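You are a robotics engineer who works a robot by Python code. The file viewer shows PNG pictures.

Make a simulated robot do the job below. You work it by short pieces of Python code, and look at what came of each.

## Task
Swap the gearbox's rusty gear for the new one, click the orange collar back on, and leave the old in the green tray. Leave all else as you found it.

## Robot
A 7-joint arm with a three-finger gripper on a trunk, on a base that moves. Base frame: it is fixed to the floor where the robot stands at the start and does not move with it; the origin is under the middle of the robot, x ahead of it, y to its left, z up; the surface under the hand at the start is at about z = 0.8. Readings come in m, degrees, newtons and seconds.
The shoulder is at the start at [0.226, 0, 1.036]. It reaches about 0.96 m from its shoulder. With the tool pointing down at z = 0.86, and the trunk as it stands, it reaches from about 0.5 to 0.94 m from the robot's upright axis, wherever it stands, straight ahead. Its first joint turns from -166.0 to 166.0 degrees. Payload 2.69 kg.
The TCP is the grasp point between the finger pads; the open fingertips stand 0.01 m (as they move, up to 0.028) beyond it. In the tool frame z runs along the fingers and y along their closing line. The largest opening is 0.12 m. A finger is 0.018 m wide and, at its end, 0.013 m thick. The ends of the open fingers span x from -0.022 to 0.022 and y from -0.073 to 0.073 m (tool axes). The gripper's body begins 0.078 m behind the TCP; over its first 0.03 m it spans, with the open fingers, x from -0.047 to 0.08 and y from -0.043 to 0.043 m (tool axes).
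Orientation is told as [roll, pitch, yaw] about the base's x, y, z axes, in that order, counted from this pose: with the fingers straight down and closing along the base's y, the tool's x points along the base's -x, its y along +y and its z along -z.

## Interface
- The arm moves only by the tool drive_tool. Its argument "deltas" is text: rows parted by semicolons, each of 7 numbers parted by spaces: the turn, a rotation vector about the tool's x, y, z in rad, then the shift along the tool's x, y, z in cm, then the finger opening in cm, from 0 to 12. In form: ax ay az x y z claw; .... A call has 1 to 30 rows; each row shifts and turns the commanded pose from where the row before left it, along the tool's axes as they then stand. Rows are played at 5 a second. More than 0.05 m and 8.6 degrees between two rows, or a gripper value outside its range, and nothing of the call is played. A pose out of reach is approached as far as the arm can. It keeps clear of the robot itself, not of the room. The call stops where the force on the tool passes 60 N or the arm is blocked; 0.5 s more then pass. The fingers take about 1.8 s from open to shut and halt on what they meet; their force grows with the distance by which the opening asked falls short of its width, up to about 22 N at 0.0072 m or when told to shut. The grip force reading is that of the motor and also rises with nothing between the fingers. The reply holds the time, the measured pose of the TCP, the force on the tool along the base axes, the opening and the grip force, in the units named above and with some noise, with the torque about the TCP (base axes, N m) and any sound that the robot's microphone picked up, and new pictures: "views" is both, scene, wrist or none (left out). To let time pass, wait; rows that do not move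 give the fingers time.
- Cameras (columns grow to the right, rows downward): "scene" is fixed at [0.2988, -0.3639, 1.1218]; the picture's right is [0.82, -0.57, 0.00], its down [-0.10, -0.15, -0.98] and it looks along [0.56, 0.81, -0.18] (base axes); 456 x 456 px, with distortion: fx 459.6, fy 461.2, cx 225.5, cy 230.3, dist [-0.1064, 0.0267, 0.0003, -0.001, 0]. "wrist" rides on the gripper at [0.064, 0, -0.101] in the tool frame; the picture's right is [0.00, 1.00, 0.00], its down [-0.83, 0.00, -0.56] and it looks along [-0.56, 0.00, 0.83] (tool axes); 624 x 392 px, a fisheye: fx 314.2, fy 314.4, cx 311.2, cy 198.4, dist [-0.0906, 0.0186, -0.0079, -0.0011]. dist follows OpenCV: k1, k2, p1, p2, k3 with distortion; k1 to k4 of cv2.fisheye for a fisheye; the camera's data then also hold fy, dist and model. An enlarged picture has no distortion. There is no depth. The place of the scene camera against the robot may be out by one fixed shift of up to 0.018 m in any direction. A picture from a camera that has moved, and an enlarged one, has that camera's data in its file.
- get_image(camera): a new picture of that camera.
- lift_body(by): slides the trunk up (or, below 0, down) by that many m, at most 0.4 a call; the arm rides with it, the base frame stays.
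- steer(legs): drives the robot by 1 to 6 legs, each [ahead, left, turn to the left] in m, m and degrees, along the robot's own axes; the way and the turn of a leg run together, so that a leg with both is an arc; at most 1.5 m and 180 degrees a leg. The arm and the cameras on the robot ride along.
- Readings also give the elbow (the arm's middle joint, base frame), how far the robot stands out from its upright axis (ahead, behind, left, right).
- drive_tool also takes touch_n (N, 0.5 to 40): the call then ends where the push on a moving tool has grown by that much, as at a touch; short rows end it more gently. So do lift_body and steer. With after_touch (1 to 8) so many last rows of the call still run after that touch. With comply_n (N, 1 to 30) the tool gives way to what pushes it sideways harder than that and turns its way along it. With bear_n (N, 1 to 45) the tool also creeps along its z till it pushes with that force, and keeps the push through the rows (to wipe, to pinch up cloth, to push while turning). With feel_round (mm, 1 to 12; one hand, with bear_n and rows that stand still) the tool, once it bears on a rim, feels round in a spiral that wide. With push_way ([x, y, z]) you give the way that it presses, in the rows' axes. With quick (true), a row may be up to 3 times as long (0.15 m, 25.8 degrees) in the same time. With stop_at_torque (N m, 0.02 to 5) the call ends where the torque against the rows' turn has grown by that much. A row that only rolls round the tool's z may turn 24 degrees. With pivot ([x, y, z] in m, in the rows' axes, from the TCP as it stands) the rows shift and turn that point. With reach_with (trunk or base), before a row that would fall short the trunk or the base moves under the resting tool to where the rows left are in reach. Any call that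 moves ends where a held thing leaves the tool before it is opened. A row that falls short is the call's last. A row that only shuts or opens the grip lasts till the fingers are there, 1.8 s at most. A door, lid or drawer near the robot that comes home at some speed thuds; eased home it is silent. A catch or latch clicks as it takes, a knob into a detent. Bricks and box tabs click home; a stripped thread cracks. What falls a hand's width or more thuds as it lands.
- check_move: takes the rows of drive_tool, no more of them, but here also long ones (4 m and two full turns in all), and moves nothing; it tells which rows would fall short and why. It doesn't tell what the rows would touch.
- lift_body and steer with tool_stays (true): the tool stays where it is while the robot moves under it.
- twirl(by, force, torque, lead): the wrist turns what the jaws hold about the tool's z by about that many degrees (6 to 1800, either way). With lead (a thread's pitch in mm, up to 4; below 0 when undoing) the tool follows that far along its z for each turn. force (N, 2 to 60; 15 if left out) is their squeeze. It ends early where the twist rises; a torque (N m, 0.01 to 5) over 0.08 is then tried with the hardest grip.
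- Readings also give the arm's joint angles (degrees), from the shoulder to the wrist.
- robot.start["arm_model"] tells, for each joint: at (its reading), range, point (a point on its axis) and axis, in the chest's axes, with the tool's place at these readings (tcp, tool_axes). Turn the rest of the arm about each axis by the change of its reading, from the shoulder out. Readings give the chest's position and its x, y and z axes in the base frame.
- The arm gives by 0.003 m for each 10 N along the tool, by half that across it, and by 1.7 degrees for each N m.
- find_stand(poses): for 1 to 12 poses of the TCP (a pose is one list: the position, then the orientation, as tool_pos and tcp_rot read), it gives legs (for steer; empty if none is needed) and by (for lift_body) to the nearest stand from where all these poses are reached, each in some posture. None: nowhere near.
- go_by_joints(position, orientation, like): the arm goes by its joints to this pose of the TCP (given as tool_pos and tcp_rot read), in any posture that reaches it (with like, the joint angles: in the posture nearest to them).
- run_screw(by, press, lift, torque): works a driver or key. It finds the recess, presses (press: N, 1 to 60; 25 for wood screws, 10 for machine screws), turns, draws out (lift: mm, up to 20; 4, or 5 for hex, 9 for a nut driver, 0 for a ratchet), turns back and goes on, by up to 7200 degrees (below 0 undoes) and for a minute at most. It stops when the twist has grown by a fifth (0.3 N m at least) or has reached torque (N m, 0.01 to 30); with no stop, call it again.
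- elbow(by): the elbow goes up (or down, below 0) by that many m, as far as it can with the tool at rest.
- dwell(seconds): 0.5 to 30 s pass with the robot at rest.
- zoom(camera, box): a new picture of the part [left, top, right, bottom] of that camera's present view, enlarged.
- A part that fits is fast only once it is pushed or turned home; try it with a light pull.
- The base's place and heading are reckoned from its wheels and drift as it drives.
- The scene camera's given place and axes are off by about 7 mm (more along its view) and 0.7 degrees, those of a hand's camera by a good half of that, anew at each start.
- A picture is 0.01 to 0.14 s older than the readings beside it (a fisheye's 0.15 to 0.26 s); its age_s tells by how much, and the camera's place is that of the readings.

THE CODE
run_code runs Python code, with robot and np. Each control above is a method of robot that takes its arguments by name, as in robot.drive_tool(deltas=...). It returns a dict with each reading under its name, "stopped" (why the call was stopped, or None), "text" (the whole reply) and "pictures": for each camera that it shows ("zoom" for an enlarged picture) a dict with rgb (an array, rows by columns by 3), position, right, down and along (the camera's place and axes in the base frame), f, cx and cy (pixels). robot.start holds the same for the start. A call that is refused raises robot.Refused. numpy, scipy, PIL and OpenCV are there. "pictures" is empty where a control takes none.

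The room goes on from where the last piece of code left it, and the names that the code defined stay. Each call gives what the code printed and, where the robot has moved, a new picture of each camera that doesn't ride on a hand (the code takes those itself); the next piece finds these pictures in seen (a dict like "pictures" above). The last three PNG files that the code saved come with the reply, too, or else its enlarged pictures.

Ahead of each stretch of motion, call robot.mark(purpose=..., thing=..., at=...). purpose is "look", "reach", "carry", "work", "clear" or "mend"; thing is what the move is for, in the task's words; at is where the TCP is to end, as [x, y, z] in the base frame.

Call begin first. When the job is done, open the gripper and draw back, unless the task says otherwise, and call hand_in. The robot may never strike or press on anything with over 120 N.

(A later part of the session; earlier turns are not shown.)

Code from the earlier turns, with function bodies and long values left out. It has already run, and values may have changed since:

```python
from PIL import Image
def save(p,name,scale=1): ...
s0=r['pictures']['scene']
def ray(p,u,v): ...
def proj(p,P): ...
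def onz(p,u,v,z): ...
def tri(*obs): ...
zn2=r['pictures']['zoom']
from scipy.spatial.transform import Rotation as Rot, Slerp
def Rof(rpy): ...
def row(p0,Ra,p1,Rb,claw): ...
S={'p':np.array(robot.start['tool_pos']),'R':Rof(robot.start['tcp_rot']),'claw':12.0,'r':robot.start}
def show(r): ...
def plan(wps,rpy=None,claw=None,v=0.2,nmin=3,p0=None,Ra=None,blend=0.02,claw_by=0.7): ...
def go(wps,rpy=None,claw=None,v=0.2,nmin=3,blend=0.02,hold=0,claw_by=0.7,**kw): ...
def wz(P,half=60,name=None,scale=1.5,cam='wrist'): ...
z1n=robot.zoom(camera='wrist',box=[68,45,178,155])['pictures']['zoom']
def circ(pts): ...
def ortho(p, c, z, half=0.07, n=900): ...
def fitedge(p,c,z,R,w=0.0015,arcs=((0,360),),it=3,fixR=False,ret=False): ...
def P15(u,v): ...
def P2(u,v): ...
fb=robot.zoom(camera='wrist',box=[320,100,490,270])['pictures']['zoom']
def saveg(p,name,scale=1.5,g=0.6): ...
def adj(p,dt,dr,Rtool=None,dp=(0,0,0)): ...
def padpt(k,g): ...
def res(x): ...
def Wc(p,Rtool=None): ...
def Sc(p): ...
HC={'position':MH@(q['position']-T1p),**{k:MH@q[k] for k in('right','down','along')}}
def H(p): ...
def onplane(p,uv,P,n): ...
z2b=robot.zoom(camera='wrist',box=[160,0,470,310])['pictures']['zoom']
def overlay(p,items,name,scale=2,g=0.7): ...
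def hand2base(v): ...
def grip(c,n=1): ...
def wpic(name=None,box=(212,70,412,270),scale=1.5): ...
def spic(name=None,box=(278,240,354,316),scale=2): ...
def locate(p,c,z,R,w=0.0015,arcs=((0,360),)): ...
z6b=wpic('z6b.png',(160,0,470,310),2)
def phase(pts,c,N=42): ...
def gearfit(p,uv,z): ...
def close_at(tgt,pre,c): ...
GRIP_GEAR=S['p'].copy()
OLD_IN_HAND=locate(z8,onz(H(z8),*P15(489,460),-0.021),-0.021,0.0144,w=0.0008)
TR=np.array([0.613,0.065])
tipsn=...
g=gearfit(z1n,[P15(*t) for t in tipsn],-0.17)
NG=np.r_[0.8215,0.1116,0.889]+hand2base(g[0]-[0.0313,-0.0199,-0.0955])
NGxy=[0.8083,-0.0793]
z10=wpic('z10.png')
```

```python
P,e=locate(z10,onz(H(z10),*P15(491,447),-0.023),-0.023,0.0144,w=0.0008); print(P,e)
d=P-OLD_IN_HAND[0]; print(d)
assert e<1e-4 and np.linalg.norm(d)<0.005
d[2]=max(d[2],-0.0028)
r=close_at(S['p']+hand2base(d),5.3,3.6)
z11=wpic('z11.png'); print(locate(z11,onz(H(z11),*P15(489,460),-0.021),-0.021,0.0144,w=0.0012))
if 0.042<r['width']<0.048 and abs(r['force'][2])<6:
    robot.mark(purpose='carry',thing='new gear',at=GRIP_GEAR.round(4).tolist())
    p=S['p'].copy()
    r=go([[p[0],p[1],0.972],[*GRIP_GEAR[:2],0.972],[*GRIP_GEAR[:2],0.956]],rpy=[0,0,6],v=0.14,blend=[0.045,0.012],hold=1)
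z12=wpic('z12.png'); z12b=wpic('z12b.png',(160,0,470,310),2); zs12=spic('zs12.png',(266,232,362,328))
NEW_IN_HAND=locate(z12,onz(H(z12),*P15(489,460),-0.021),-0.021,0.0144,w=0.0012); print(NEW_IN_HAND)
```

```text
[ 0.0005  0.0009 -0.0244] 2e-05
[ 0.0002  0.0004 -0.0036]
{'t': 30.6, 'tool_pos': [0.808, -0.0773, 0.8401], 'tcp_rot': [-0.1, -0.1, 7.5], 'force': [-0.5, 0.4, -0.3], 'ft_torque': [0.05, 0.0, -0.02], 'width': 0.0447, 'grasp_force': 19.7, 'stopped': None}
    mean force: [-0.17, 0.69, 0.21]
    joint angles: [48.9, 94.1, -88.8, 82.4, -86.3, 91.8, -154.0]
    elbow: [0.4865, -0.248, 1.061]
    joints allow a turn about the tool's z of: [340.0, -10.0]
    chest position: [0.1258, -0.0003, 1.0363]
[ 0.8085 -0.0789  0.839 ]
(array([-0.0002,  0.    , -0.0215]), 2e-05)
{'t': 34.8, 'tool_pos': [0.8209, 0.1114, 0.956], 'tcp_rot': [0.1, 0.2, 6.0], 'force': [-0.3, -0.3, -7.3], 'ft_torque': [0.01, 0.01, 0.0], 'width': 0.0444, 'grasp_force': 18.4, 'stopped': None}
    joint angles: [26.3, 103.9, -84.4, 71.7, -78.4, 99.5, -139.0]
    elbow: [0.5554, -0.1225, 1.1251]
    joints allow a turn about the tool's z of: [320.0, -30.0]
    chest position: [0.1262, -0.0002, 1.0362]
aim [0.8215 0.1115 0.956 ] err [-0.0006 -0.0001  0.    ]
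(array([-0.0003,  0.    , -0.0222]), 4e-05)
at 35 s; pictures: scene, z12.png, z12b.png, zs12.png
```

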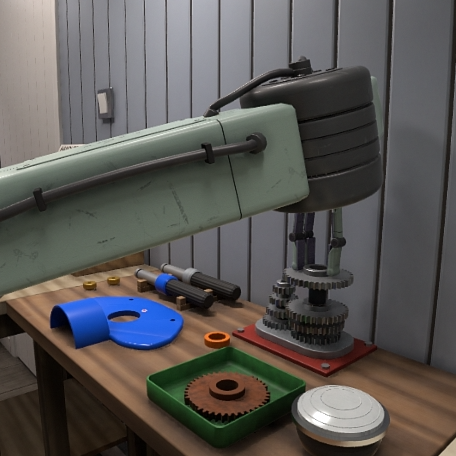

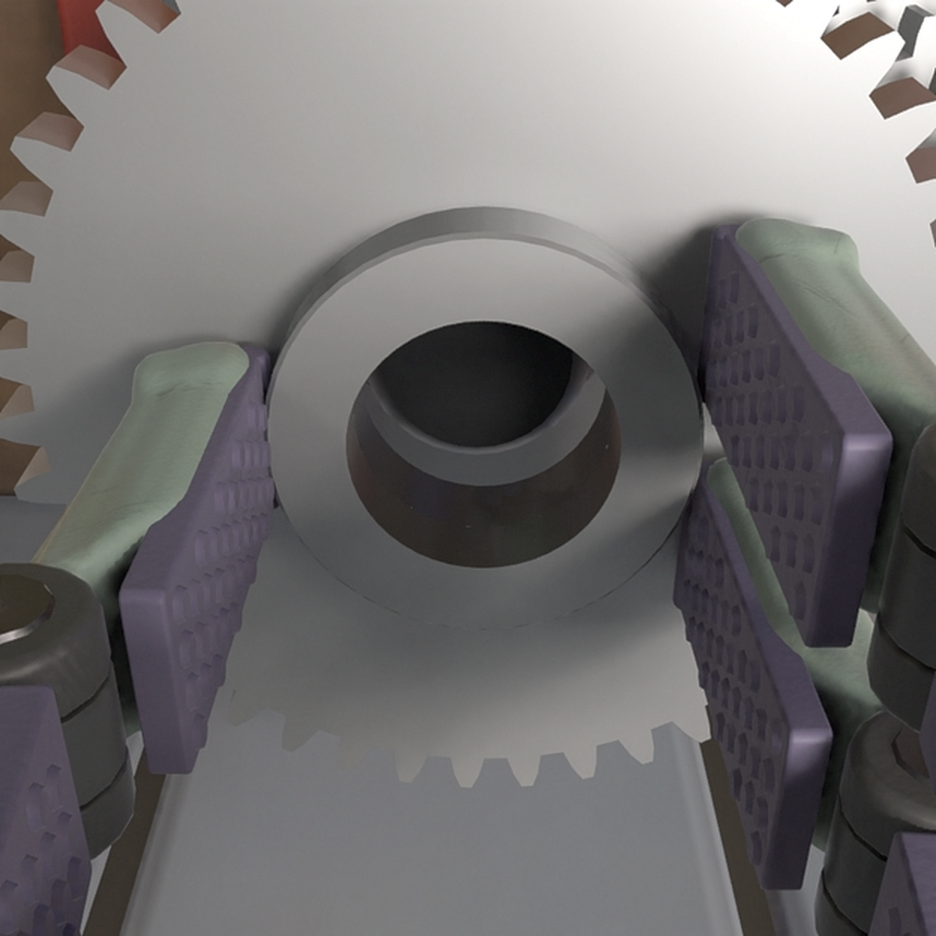

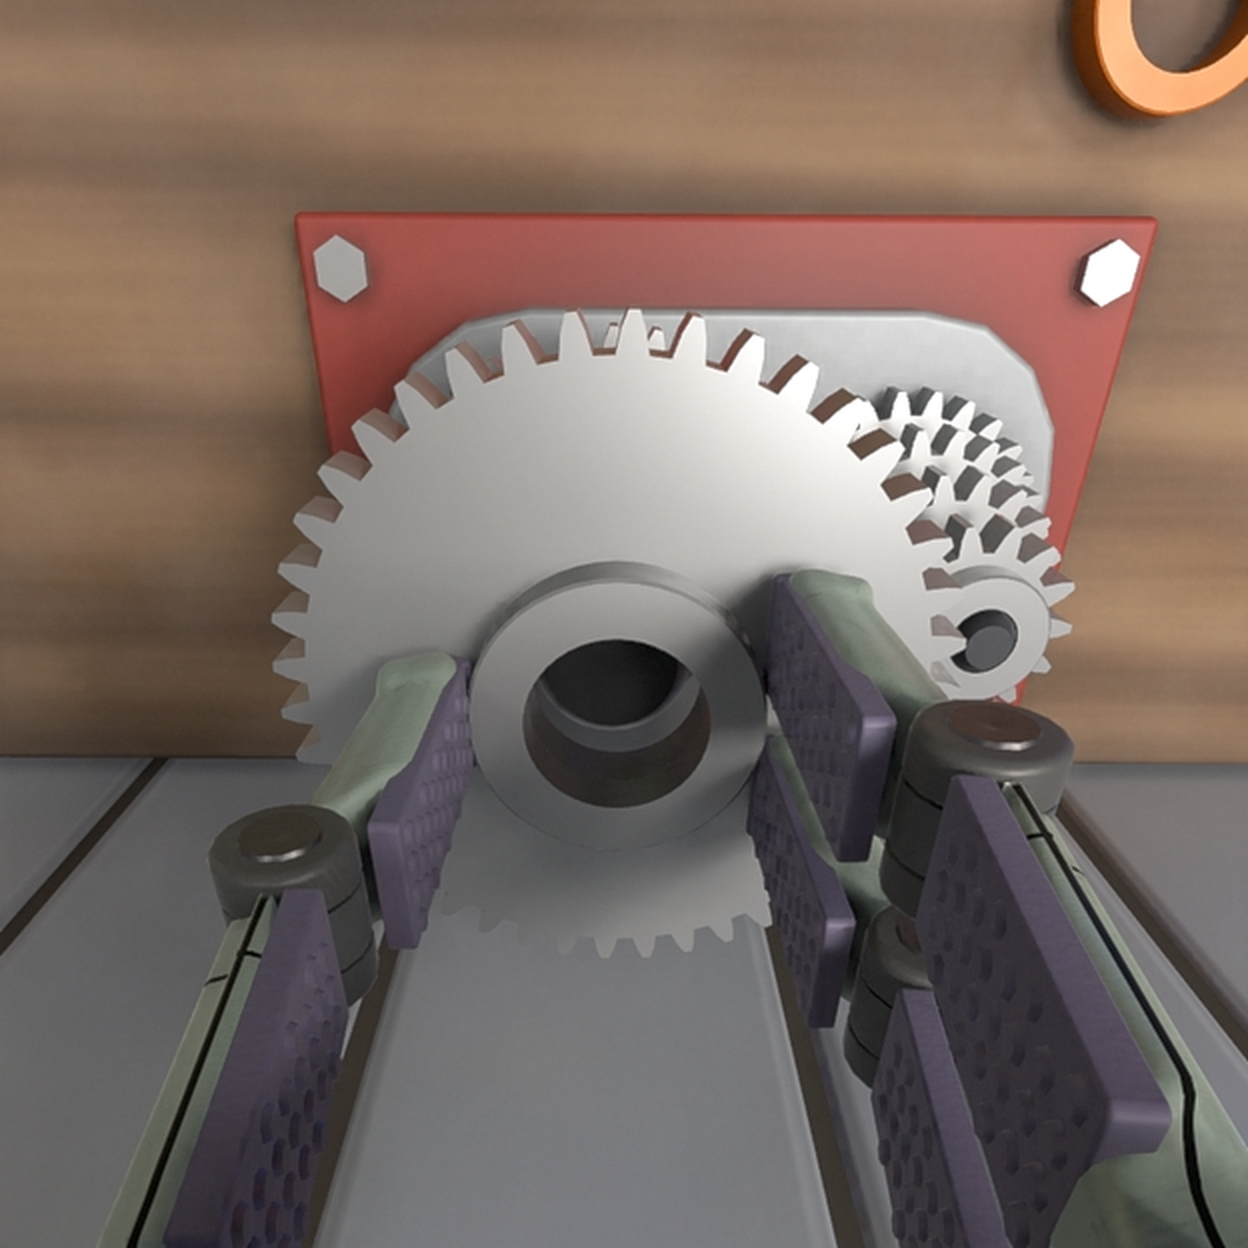

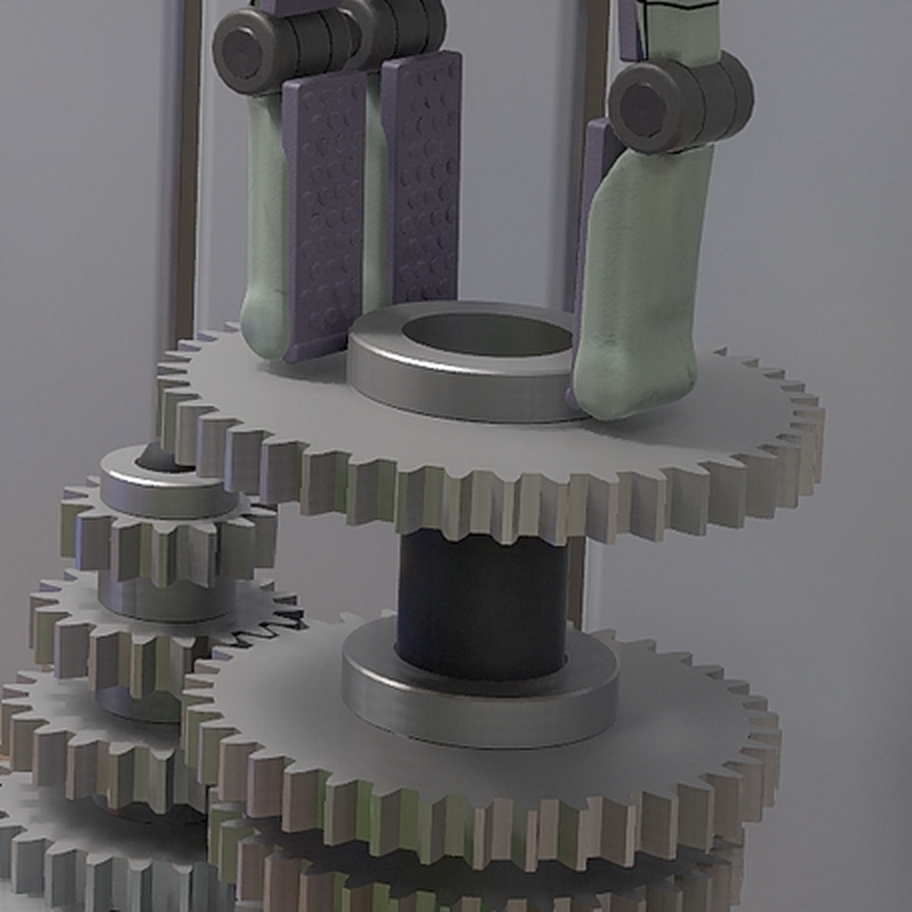

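```python
tips12=[(634,310),(569,313),(506,327),(447,351),(396,386),(353,426),(318,473),(293,521),(278,570),(272,619),(273,667),(282,714),(297,758),(482,931),(604,958),(646,957),(687,951),(728,941),(768,926),(963,642),(962,592),(952,543),(932,494),(904,447),(866,403),(818,366),(762,336),(700,318)]
g12=gearfit(z12b,[P2(*t) for t in tips12],-0.03); print(g12)
def bolts(p,uv1,uv2,z=-0.12):
    for i in range(3):
        a,b=onz(H(p),*uv1,z),onz(H(p),*uv2,z); z=HC['position'][2]+(z-HC['position'][2])*0.18/np.linalg.norm(a-b)
    return a,b,np.degrees(np.arctan2(*(a-b)[1::-1]))-90
B6=bolts(z6b,P2(1201,276),P2(300,270)); B2=bolts(z2b,P2(1183,263),P2(319,256)); B12=bolts(z12b,P2(1111,272),P2(340,268)); print(B6,B2,B12,sep='\n')
def Rz(a): return Rot.from_euler('z',a,degrees=True).as_matrix()
REL=0.5*(Rz(-B6[2])@(np.array([0,0.0003,-0.0326])-B6[1])+Rz(-B2[2])@(np.array([-0.0025,0.0016,-0.0424])-B2[1])); print(REL)
print('shaft (seated gear top) in hand',B12[1]+Rz(B12[2])@REL)
# shaft's far top edge seen through the bore
print(fitedge(H(z12),[0.0,0.0],-0.0465,0.0115,w=0.001,arcs=((-55,55),),fixR=True))
a=ortho(H(z12b),[0,0.07],(B12[1]+REL)[2],0.03,500); b=ortho(H(z2b),[-0.0025,0.0716],-0.0424,0.03,500); c=ortho(H(fb),[0.0313,0.0501],-0.0955,0.03,500)
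Image.fromarray(np.hstack([a,b,c])).save('pin.png')
```

```text
(array([-0.0003,  0.0002, -0.0315]), np.float64(0.00013), (np.float64(-1.7480087702325438), np.float64(0.9363535704038143)))
(array([-0.0575,  0.1171, -0.1093]), array([-0.0578, -0.0629, -0.1093]), np.float64(-0.08256439216759759))
(array([-0.0596,  0.1184, -0.1198]), array([-0.06  , -0.0616, -0.1198]), np.float64(-0.15043692590505486))
(array([-0.0575,  0.1161, -0.1451]), array([-0.0575, -0.0639, -0.1451]), np.float64(-0.011276875712866286))
[0.0575 0.0633 0.077 ]
shaft (seated gear top) in hand [ 0.     -0.0006 -0.0681]
(array([-0.0001, -0.0006]), 0.0115, 4e-05)
at 35 s; pictures: pin.png
```

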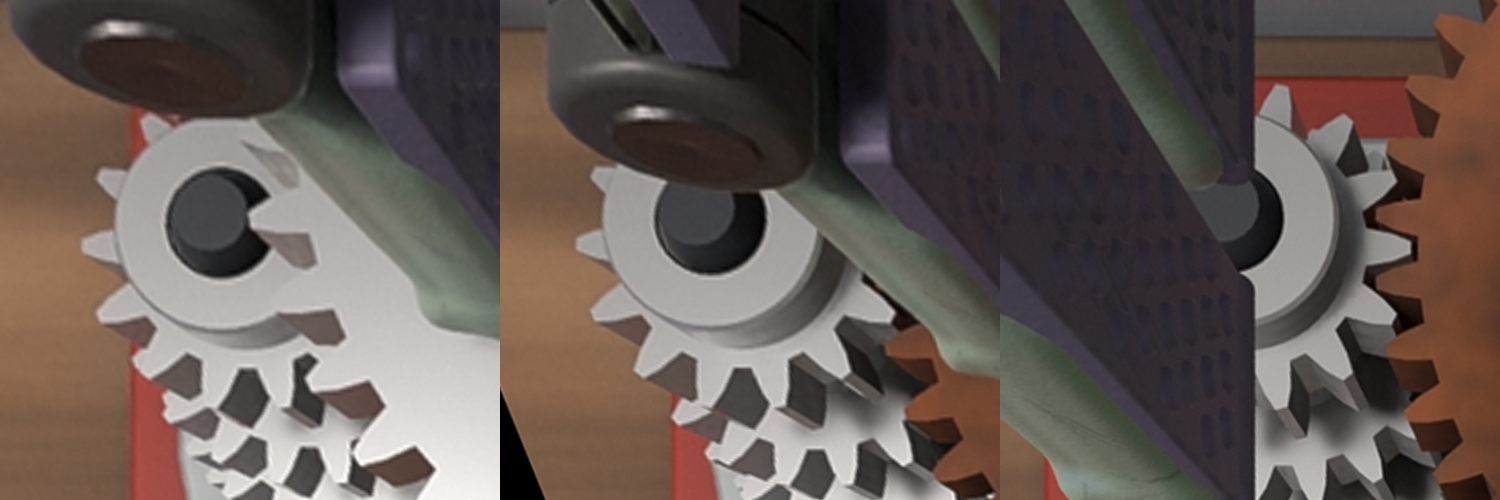

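```python
a=S['p']+hand2base([0.0003,-0.0007,-0.004])
robot.mark(purpose='carry',thing='new gear',at=[round(a[0],4),round(a[1],4),0.919])
rows1,p1,R1,_=plan([a],rpy=[0,0,7.7],nmin=2,v=0.03)
rows=rows1+['0 0 0 0 0 0.3 3.6']*12
r=robot.drive_tool(deltas=';'.join(rows),touch_n=10); show(r)
S['R']=R1; S['p']=np.r_[p1[:2],r['tool_pos'][2] if r['stopped'] else p1[2]-0.036]; print(S['p'])
z13=wpic('z13.png'); z13b=wpic('z13b.png',(160,0,470,310),2); zs13=spic('zs13.png',(266,245,362,341))
```

```text
{'t': 37.9, 'tool_pos': [0.8215, 0.1113, 0.9198], 'tcp_rot': [-0.1, 0.1, 7.8], 'force': [3.0, 0.9, 0.7], 'ft_torque': [-0.16, -0.02, 0.04], 'width': 0.0444, 'grasp_force': 19.2, 'stopped': None}
    joint angles: [27.1, 101.1, -86.1, 73.9, -80.4, 96.8, -140.1]
    elbow: [0.5569, -0.1301, 1.1069]
    joints allow a turn about the tool's z of: [320.0, -30.0]
    chest position: [0.1258, -0.0003, 1.0365]
[0.8219 0.1108 0.916 ]
at 38 s; pictures: scene, z13.png, z13b.png, zs13.png
```

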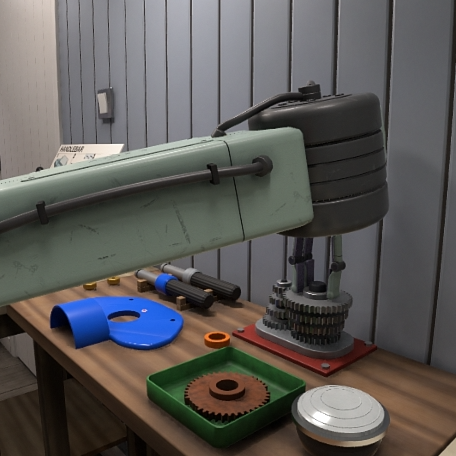

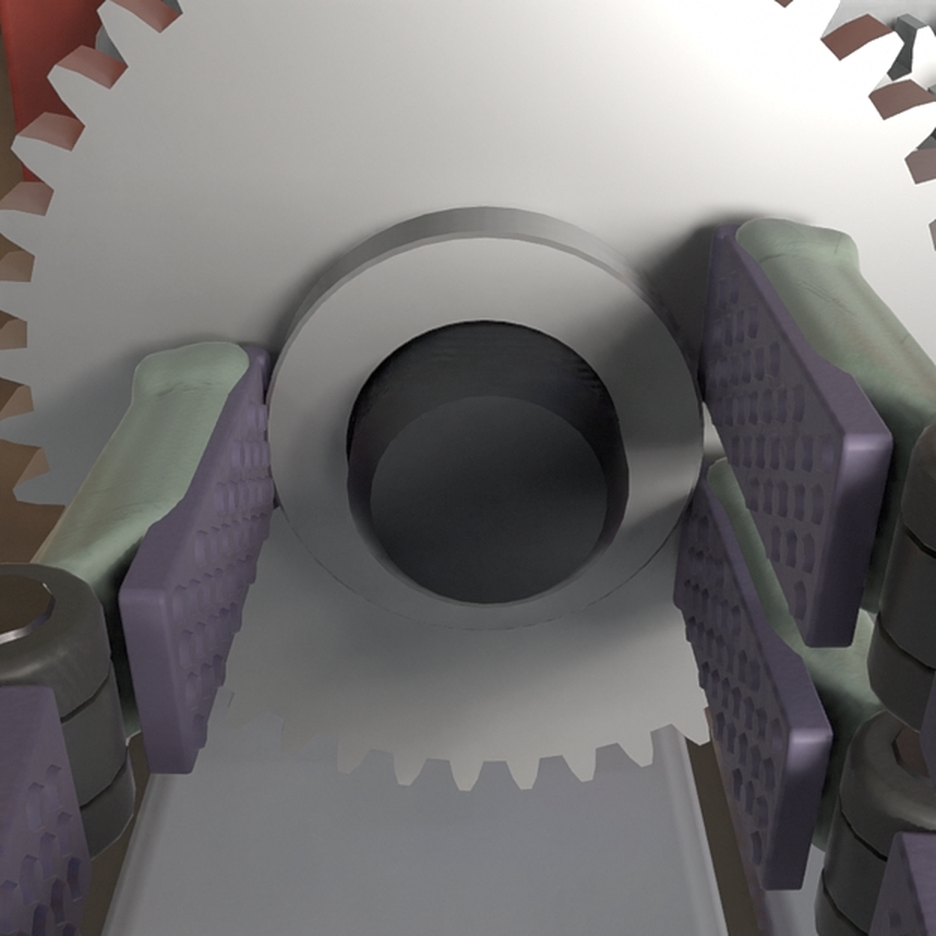

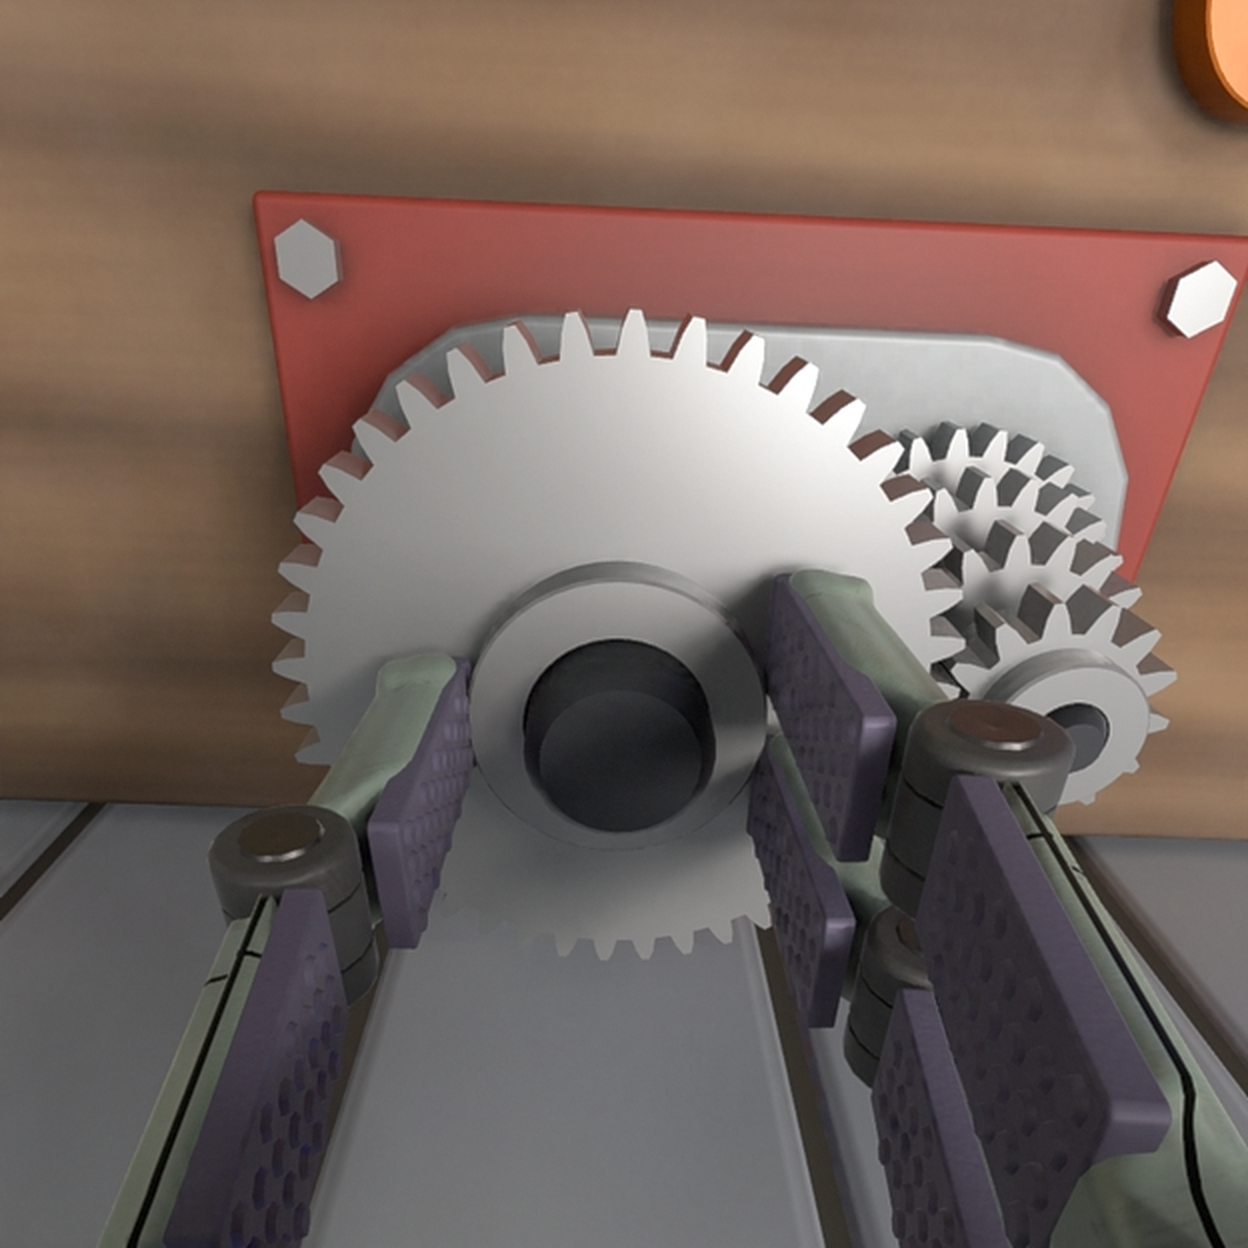

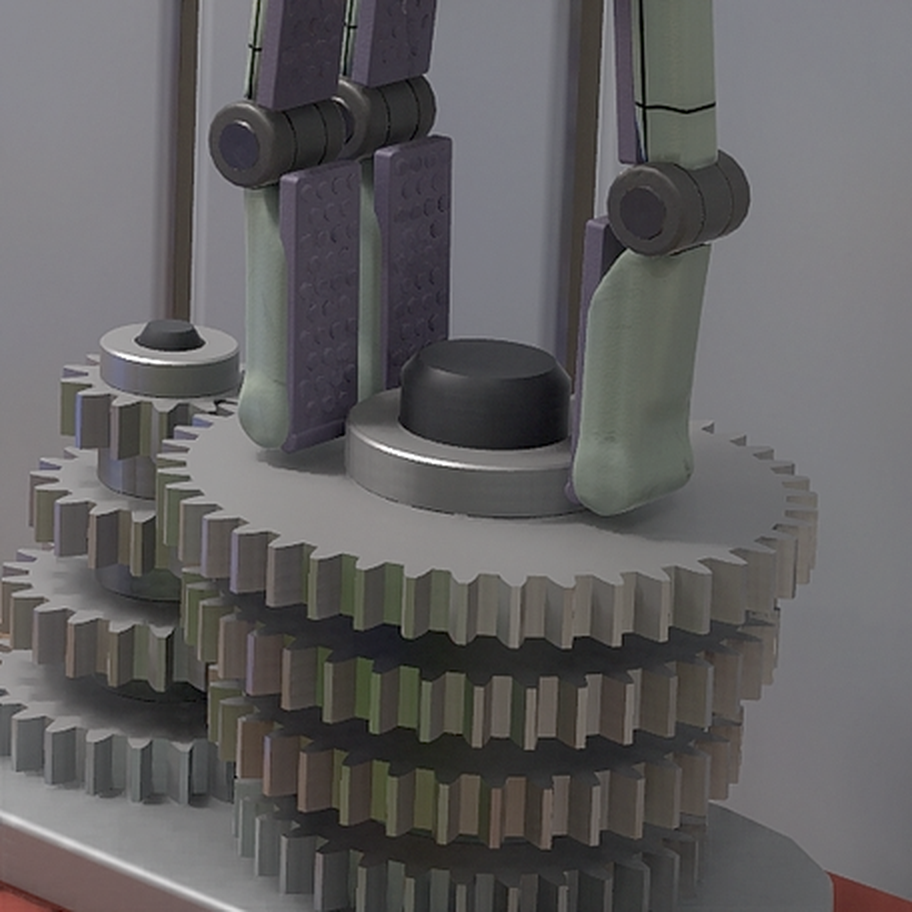

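```python
S['p'][2]+=0.001
robot.mark(purpose='clear',thing='new gear',at=S['p'].round(4).tolist())
r=grip(5.8)
zs14=spic('zs14.png',(266,245,362,341))
robot.mark(purpose='reach',thing='orange collar',at=[0.7035,0.2183,0.8305])
p=S['p'].copy()
r=go([[p[0],p[1],0.968],[0.7035,0.2183,0.962],[0.7035,0.2183,0.832]],rpy=[0,0,6],v=0.17,blend=[0.02,0.06],hold=1)
z15=wpic('z15.png'); zs15=spic('zs15.png',(250,270,366,386))
```

```text
{'t': 40.0, 'tool_pos': [0.8215, 0.1113, 0.9198], 'tcp_rot': [0.0, 0.2, 7.8], 'force': [0.4, -0.4, -0.2], 'ft_torque': [-0.02, 0.0, 0.01], 'width': 0.0582, 'grasp_force': 0.1, 'stopped': None}
    mean force: [-0.13, -0.22, -0.7]
    joint angles: [27.0, 101.1, -86.1, 73.8, -80.3, 96.8, -140.1]
    elbow: [0.5569, -0.1301, 1.1069]
    joints allow a turn about the tool's z of: [320.0, -30.0]
    chest position: [0.1258, -0.0003, 1.0363]
{'t': 43.1, 'tool_pos': [0.7034, 0.2166, 0.8302], 'tcp_rot': [0.0, 0.2, 6.4], 'force': [0.4, -0.6, -0.2], 'ft_torque': [-0.02, 0.02, 0.03], 'width': 0.0582, 'grasp_force': 0.0, 'stopped': None}
    joint angles: [24.7, 96.7, -91.3, 98.1, -83.4, 87.8, -113.3]
    elbow: [0.5657, -0.1154, 1.0764]
    joints allow a turn about the tool's z of: [290.0, -60.0]
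    chest position: [0.1259, -0.0003, 1.0363]
aim [0.7035 0.2183 0.832 ] err [-0.0001 -0.0017 -0.0018]
at 43 s; pictures: scene, zs14.png, z15.png, zs15.png
```

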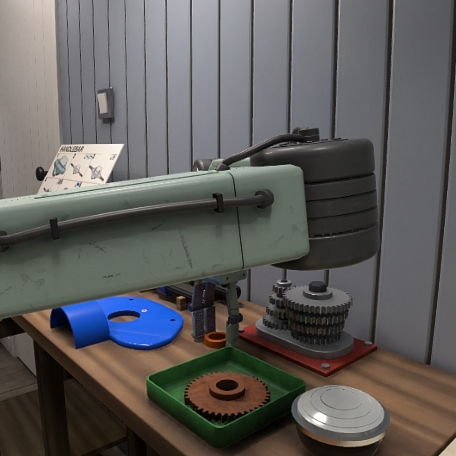

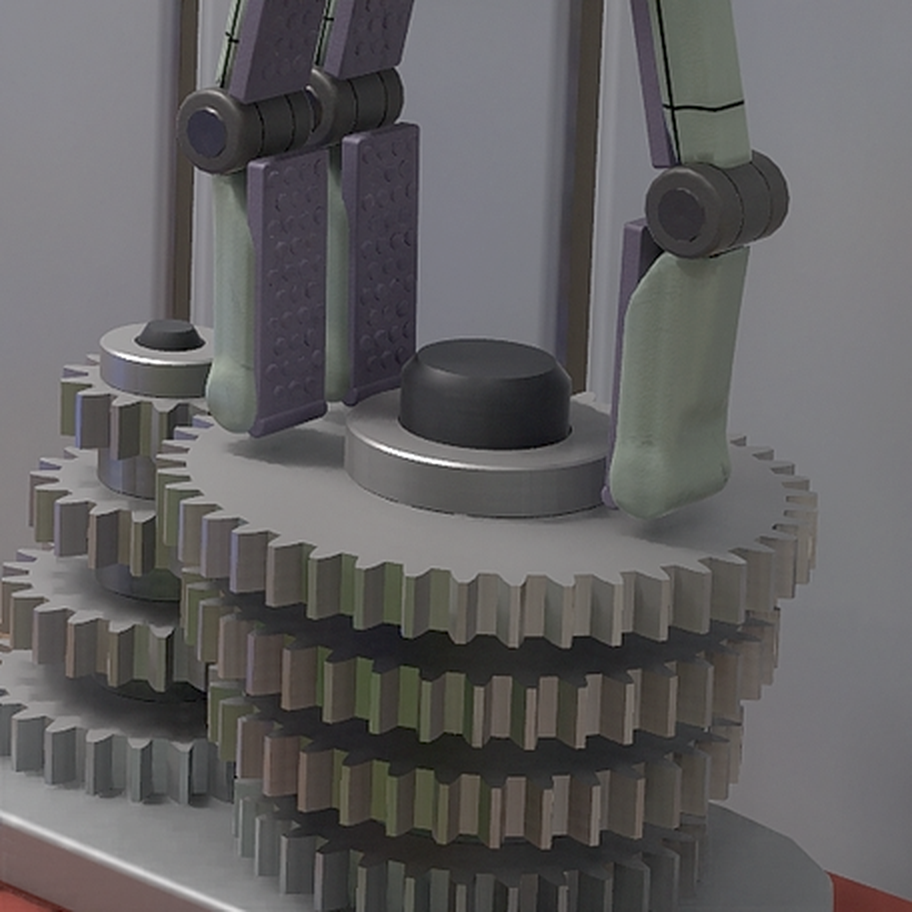

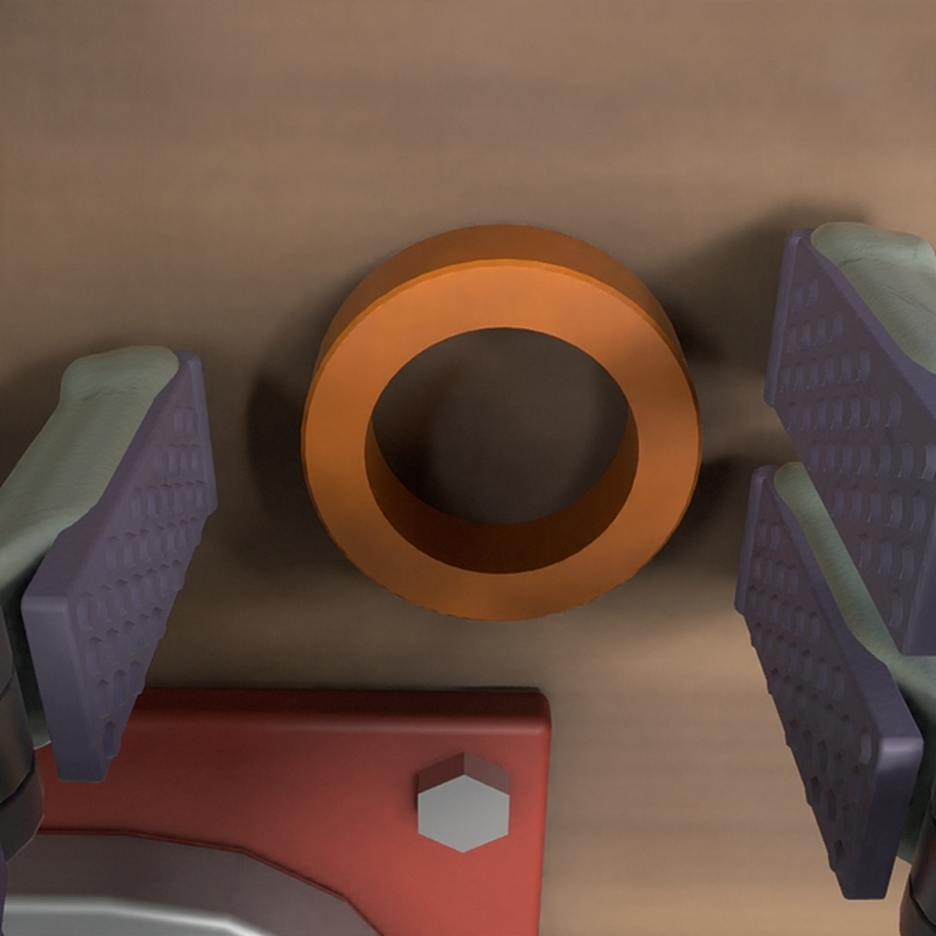

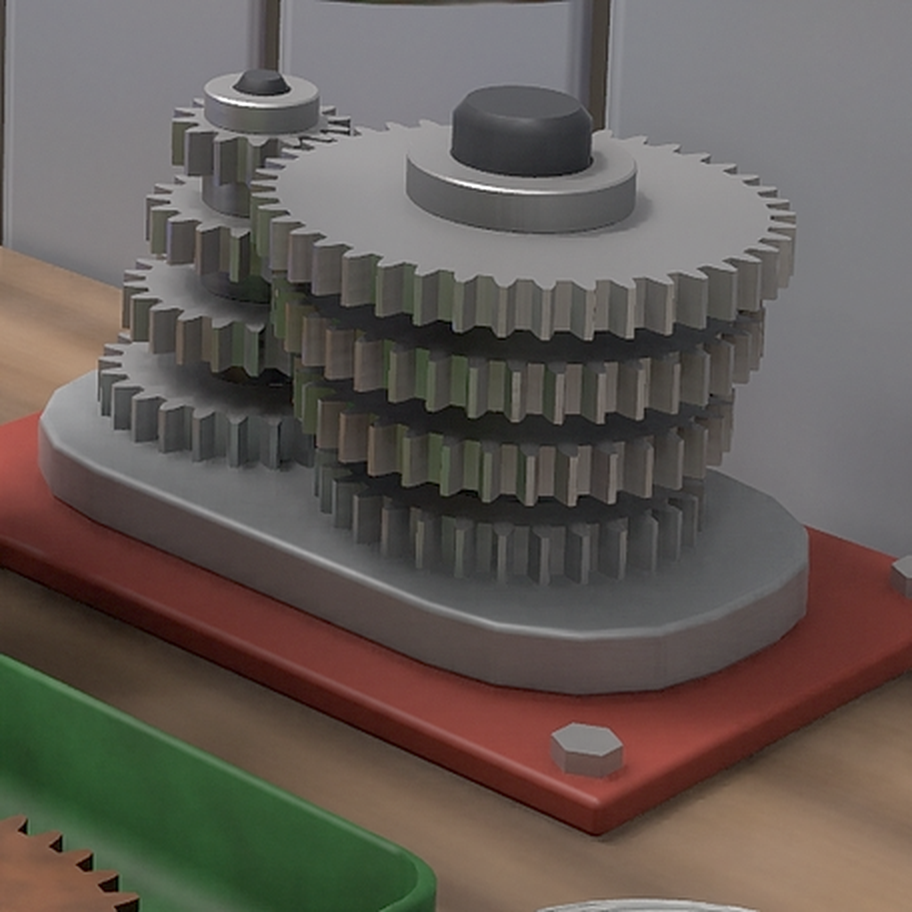

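```python
P,e=locate(z15,onz(H(z15),*P15(502,457),-0.02),-0.02,0.0144,w=0.0008); print(P,e)
d=P-np.array([0.0002,0.0003,-0.0193]); print(d)
assert e<1e-4 and np.linalg.norm(d)<0.005
r=close_at(S['p']+hand2base(d),4.9,3.2)
z16=wpic(None)
if 0.039<r['width']<0.044 and abs(r['force'][2])<6:
    robot.mark(purpose='carry',thing='orange collar',at=[0.8215,0.1118,0.946])
    p=S['p'].copy()
    r=go([[p[0],p[1],0.966],[0.8215,0.1118,0.966],[0.8215,0.1118,0.948]],v=0.16,blend=[0.055,0.014],hold=1)
z17=wpic('z17.png'); z17b=wpic('z17b.png',(160,0,470,310),2); zs17=spic('zs17.png')
COL_IN_HAND=locate(z17,onz(H(z17),*P15(487,467),-0.0193),-0.0193,0.0144,w=0.0012); print(COL_IN_HAND)
```

```text
[ 0.0003  0.0019 -0.0219] 2e-05
[ 0.0001  0.0016 -0.0026]
{'t': 44.5, 'tool_pos': [0.7024, 0.2193, 0.8285], 'tcp_rot': [0.1, 0.1, 5.9], 'force': [0.5, 0.7, 0.6], 'ft_torque': [0.0, 0.01, 0.02], 'width': 0.0413, 'grasp_force': 18.1, 'stopped': None}
    mean force: [-0.27, 0.13, 0.25]
    joint angles: [24.4, 96.5, -91.6, 98.0, -83.6, 87.6, -112.5]
    elbow: [0.5682, -0.1161, 1.0795]
    joints allow a turn about the tool's z of: [290.0, -60.0]
    chest position: [0.1258, -0.0003, 1.0363]
[0.7034 0.2199 0.8294]
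{'t': 47.7, 'tool_pos': [0.8208, 0.1116, 0.9453], 'tcp_rot': [0.0, 0.1, 5.9], 'force': [-0.2, 0.0, -0.2], 'ft_torque': [-0.01, 0.04, -0.03], 'width': 0.0413, 'grasp_force': 17.8, 'stopped': None}
    joint angles: [26.5, 103.1, -84.8, 72.2, -79.0, 98.9, -138.8]
    elbow: [0.5544, -0.1254, 1.1213]
    joints allow a turn about the tool's z of: [320.0, -30.0]
    chest position: [0.1259, -0.0003, 1.0363]
aim [0.8215 0.1118 0.948 ] err [-0.0007 -0.0002 -0.0027]
(array([ 0.0012,  0.0004, -0.017 ]), 2e-05)
at 48 s; pictures: scene, z17.png, z17b.png, zs17.png
```

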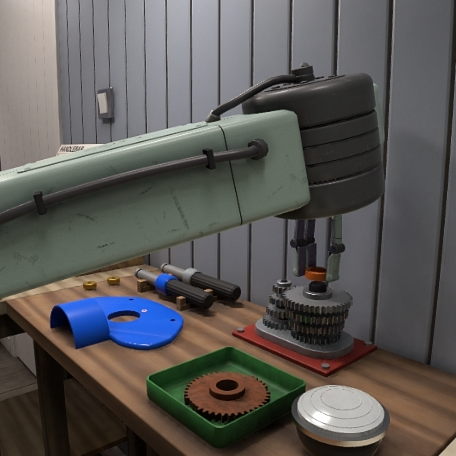

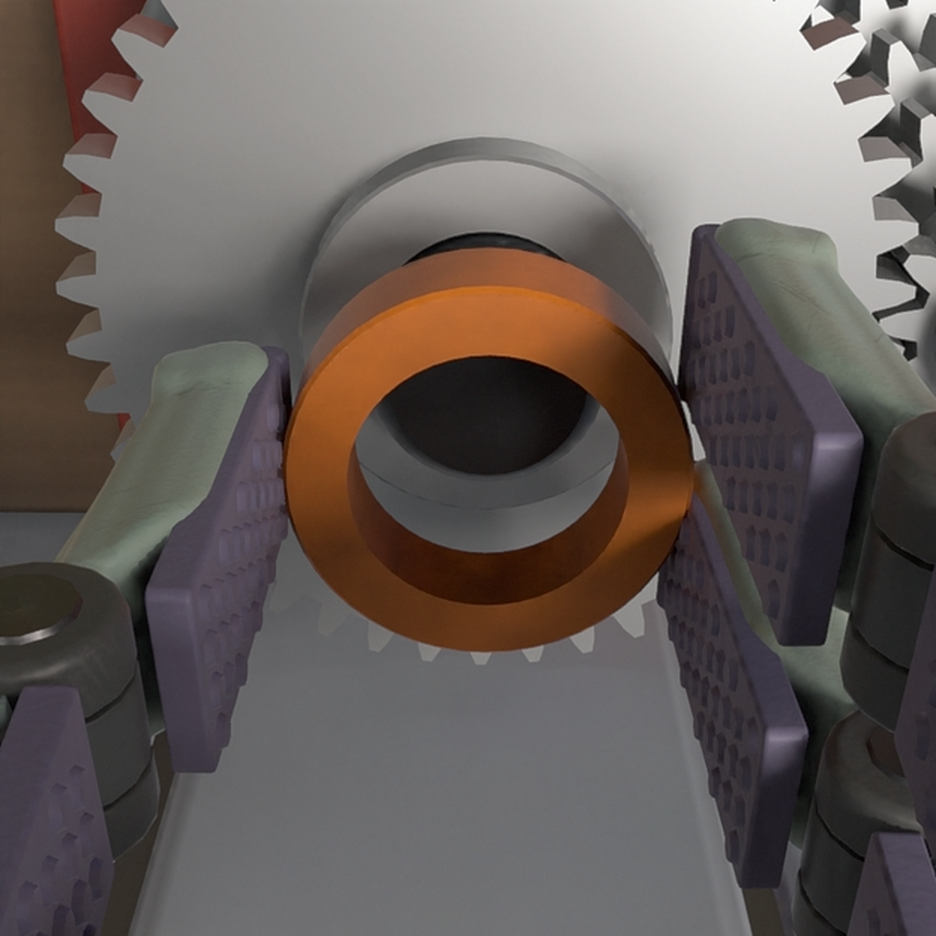

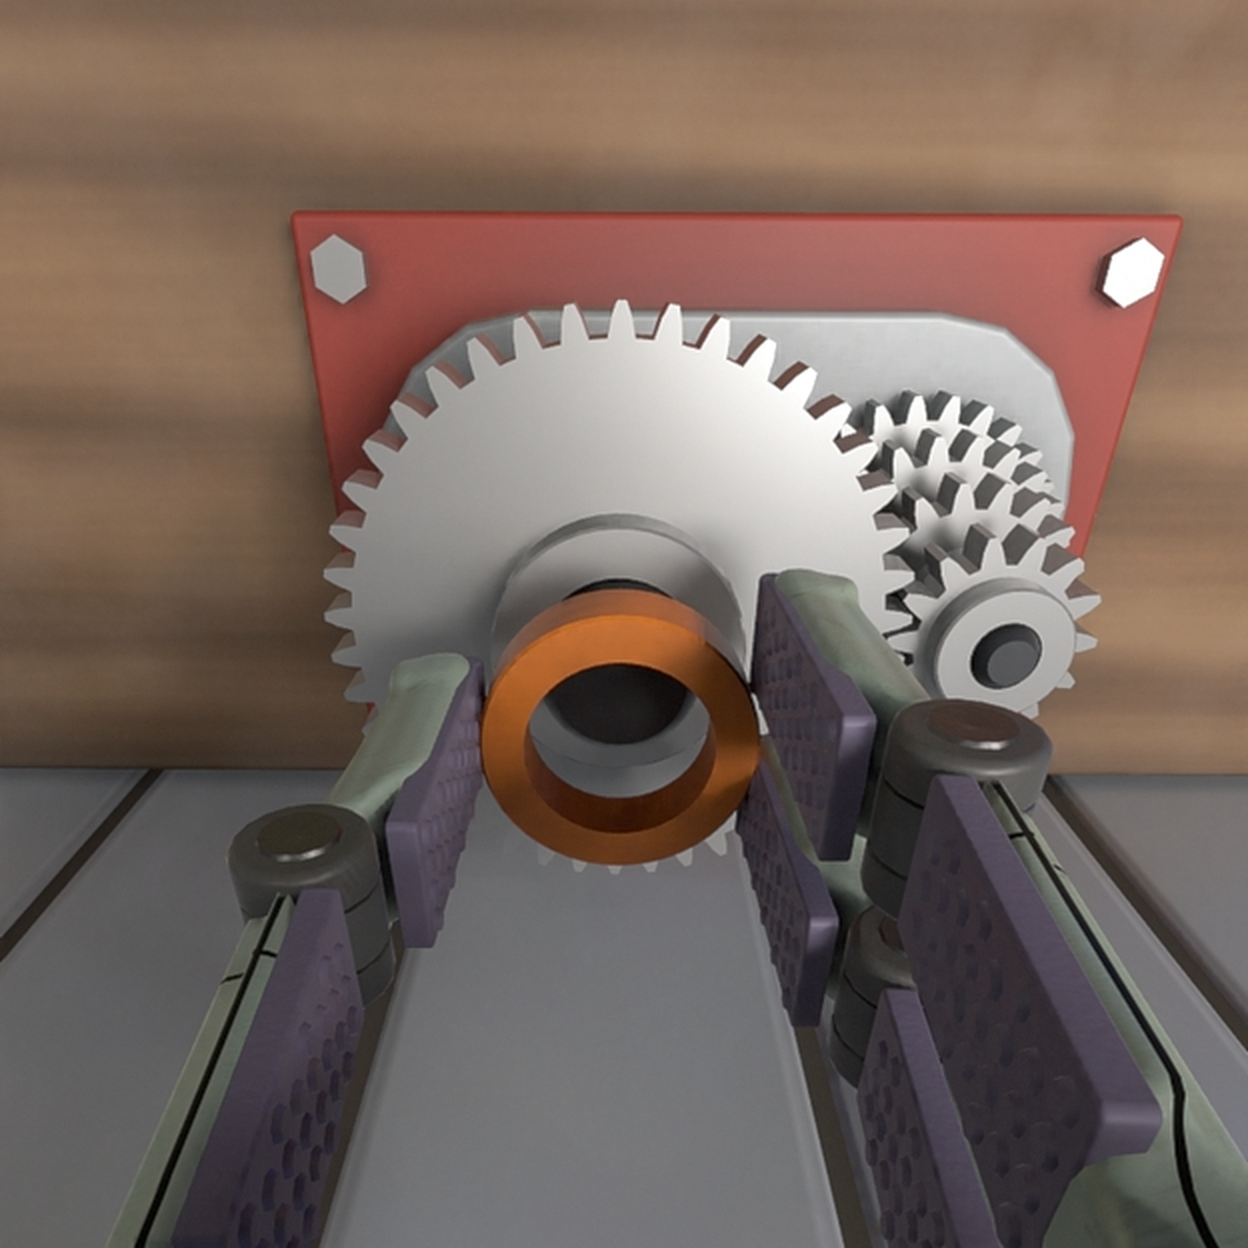

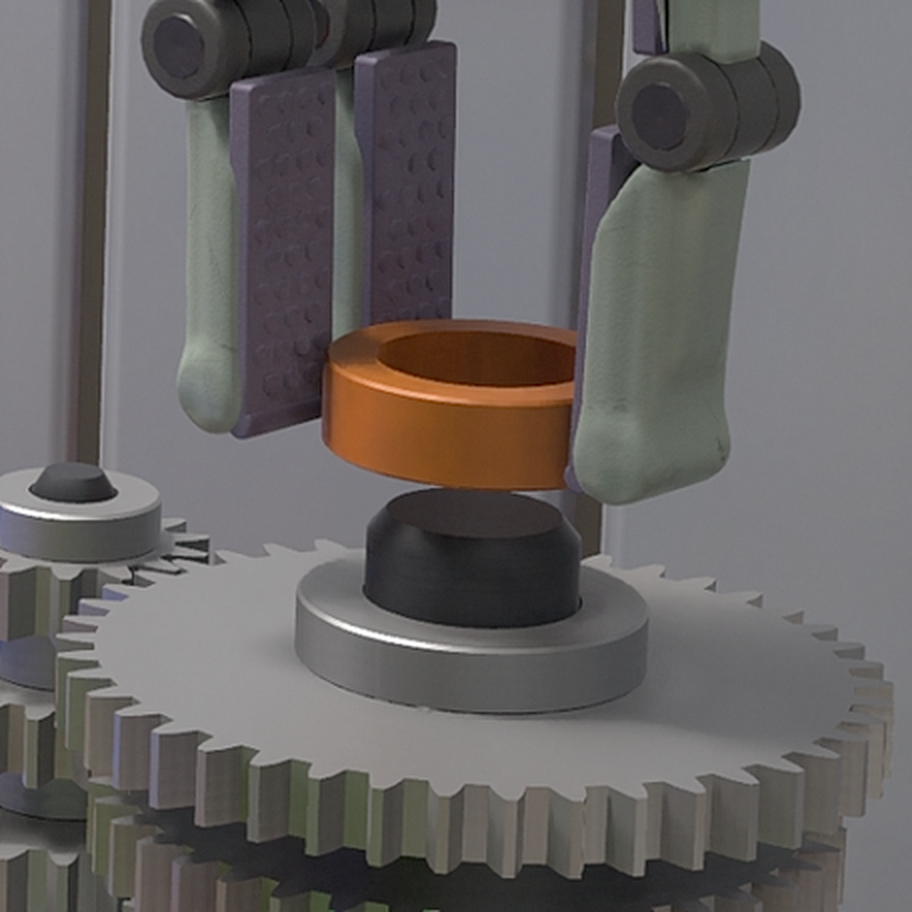

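```python
B17=bolts(z17b,P2(1132,272),P2(338,268)); sh=B17[1]+Rz(B17[2])@REL; print(sh)
print(fitedge(H(z17),sh[:2],sh[2]+0.0216,0.0115,w=0.001,arcs=((-55,55),),fixR=True))
d=sh-COL_IN_HAND[0]; d[2]=-0.004; print(d); assert np.linalg.norm(d[:2])<0.003
a=S['p']+hand2base(d)
robot.mark(purpose='work',thing='orange collar',at=[round(a[0],4),round(a[1],4),0.928])
rows1,p1,R1,_=plan([a],nmin=2,v=0.03)
rows=rows1+['0 0 0 0 0 0.3 3.2']*3+['0 0 0 0 0 0.2 3.2']*8
r=robot.drive_tool(deltas=';'.join(rows),touch_n=25); show(r)
S['p']=np.r_[p1[:2],r['tool_pos'][2] if r['stopped'] else p1[2]-0.025]; print(S['p'])
z18=wpic('z18.png'); zs18=spic('zs18.png')
```

```text
[-0.0001  0.0007 -0.0609]
(array([0.0001, 0.0007]), 0.0115, 2e-05)
[-0.0013  0.0003 -0.004 ]
{'t': 50.6, 'tool_pos': [0.8199, 0.1109, 0.9247], 'tcp_rot': [-0.1, -0.4, 5.8], 'force': [3.2, -2.3, 15.9], 'ft_torque': [-0.02, -0.07, -0.05], 'width': 0.0413, 'grasp_force': 17.3, 'stopped': None}
    joint angles: [27.3, 101.4, -85.8, 74.2, -80.3, 96.9, -137.8]
    elbow: [0.5547, -0.1285, 1.11]
    joints allow a turn about the tool's z of: [320.0, -30.0]
    chest position: [0.1252, 0.0003, 1.0361]
    heard: snap
[0.8202 0.112  0.919 ]
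at 51 s; pictures: scene, z18.png, zs18.png
```

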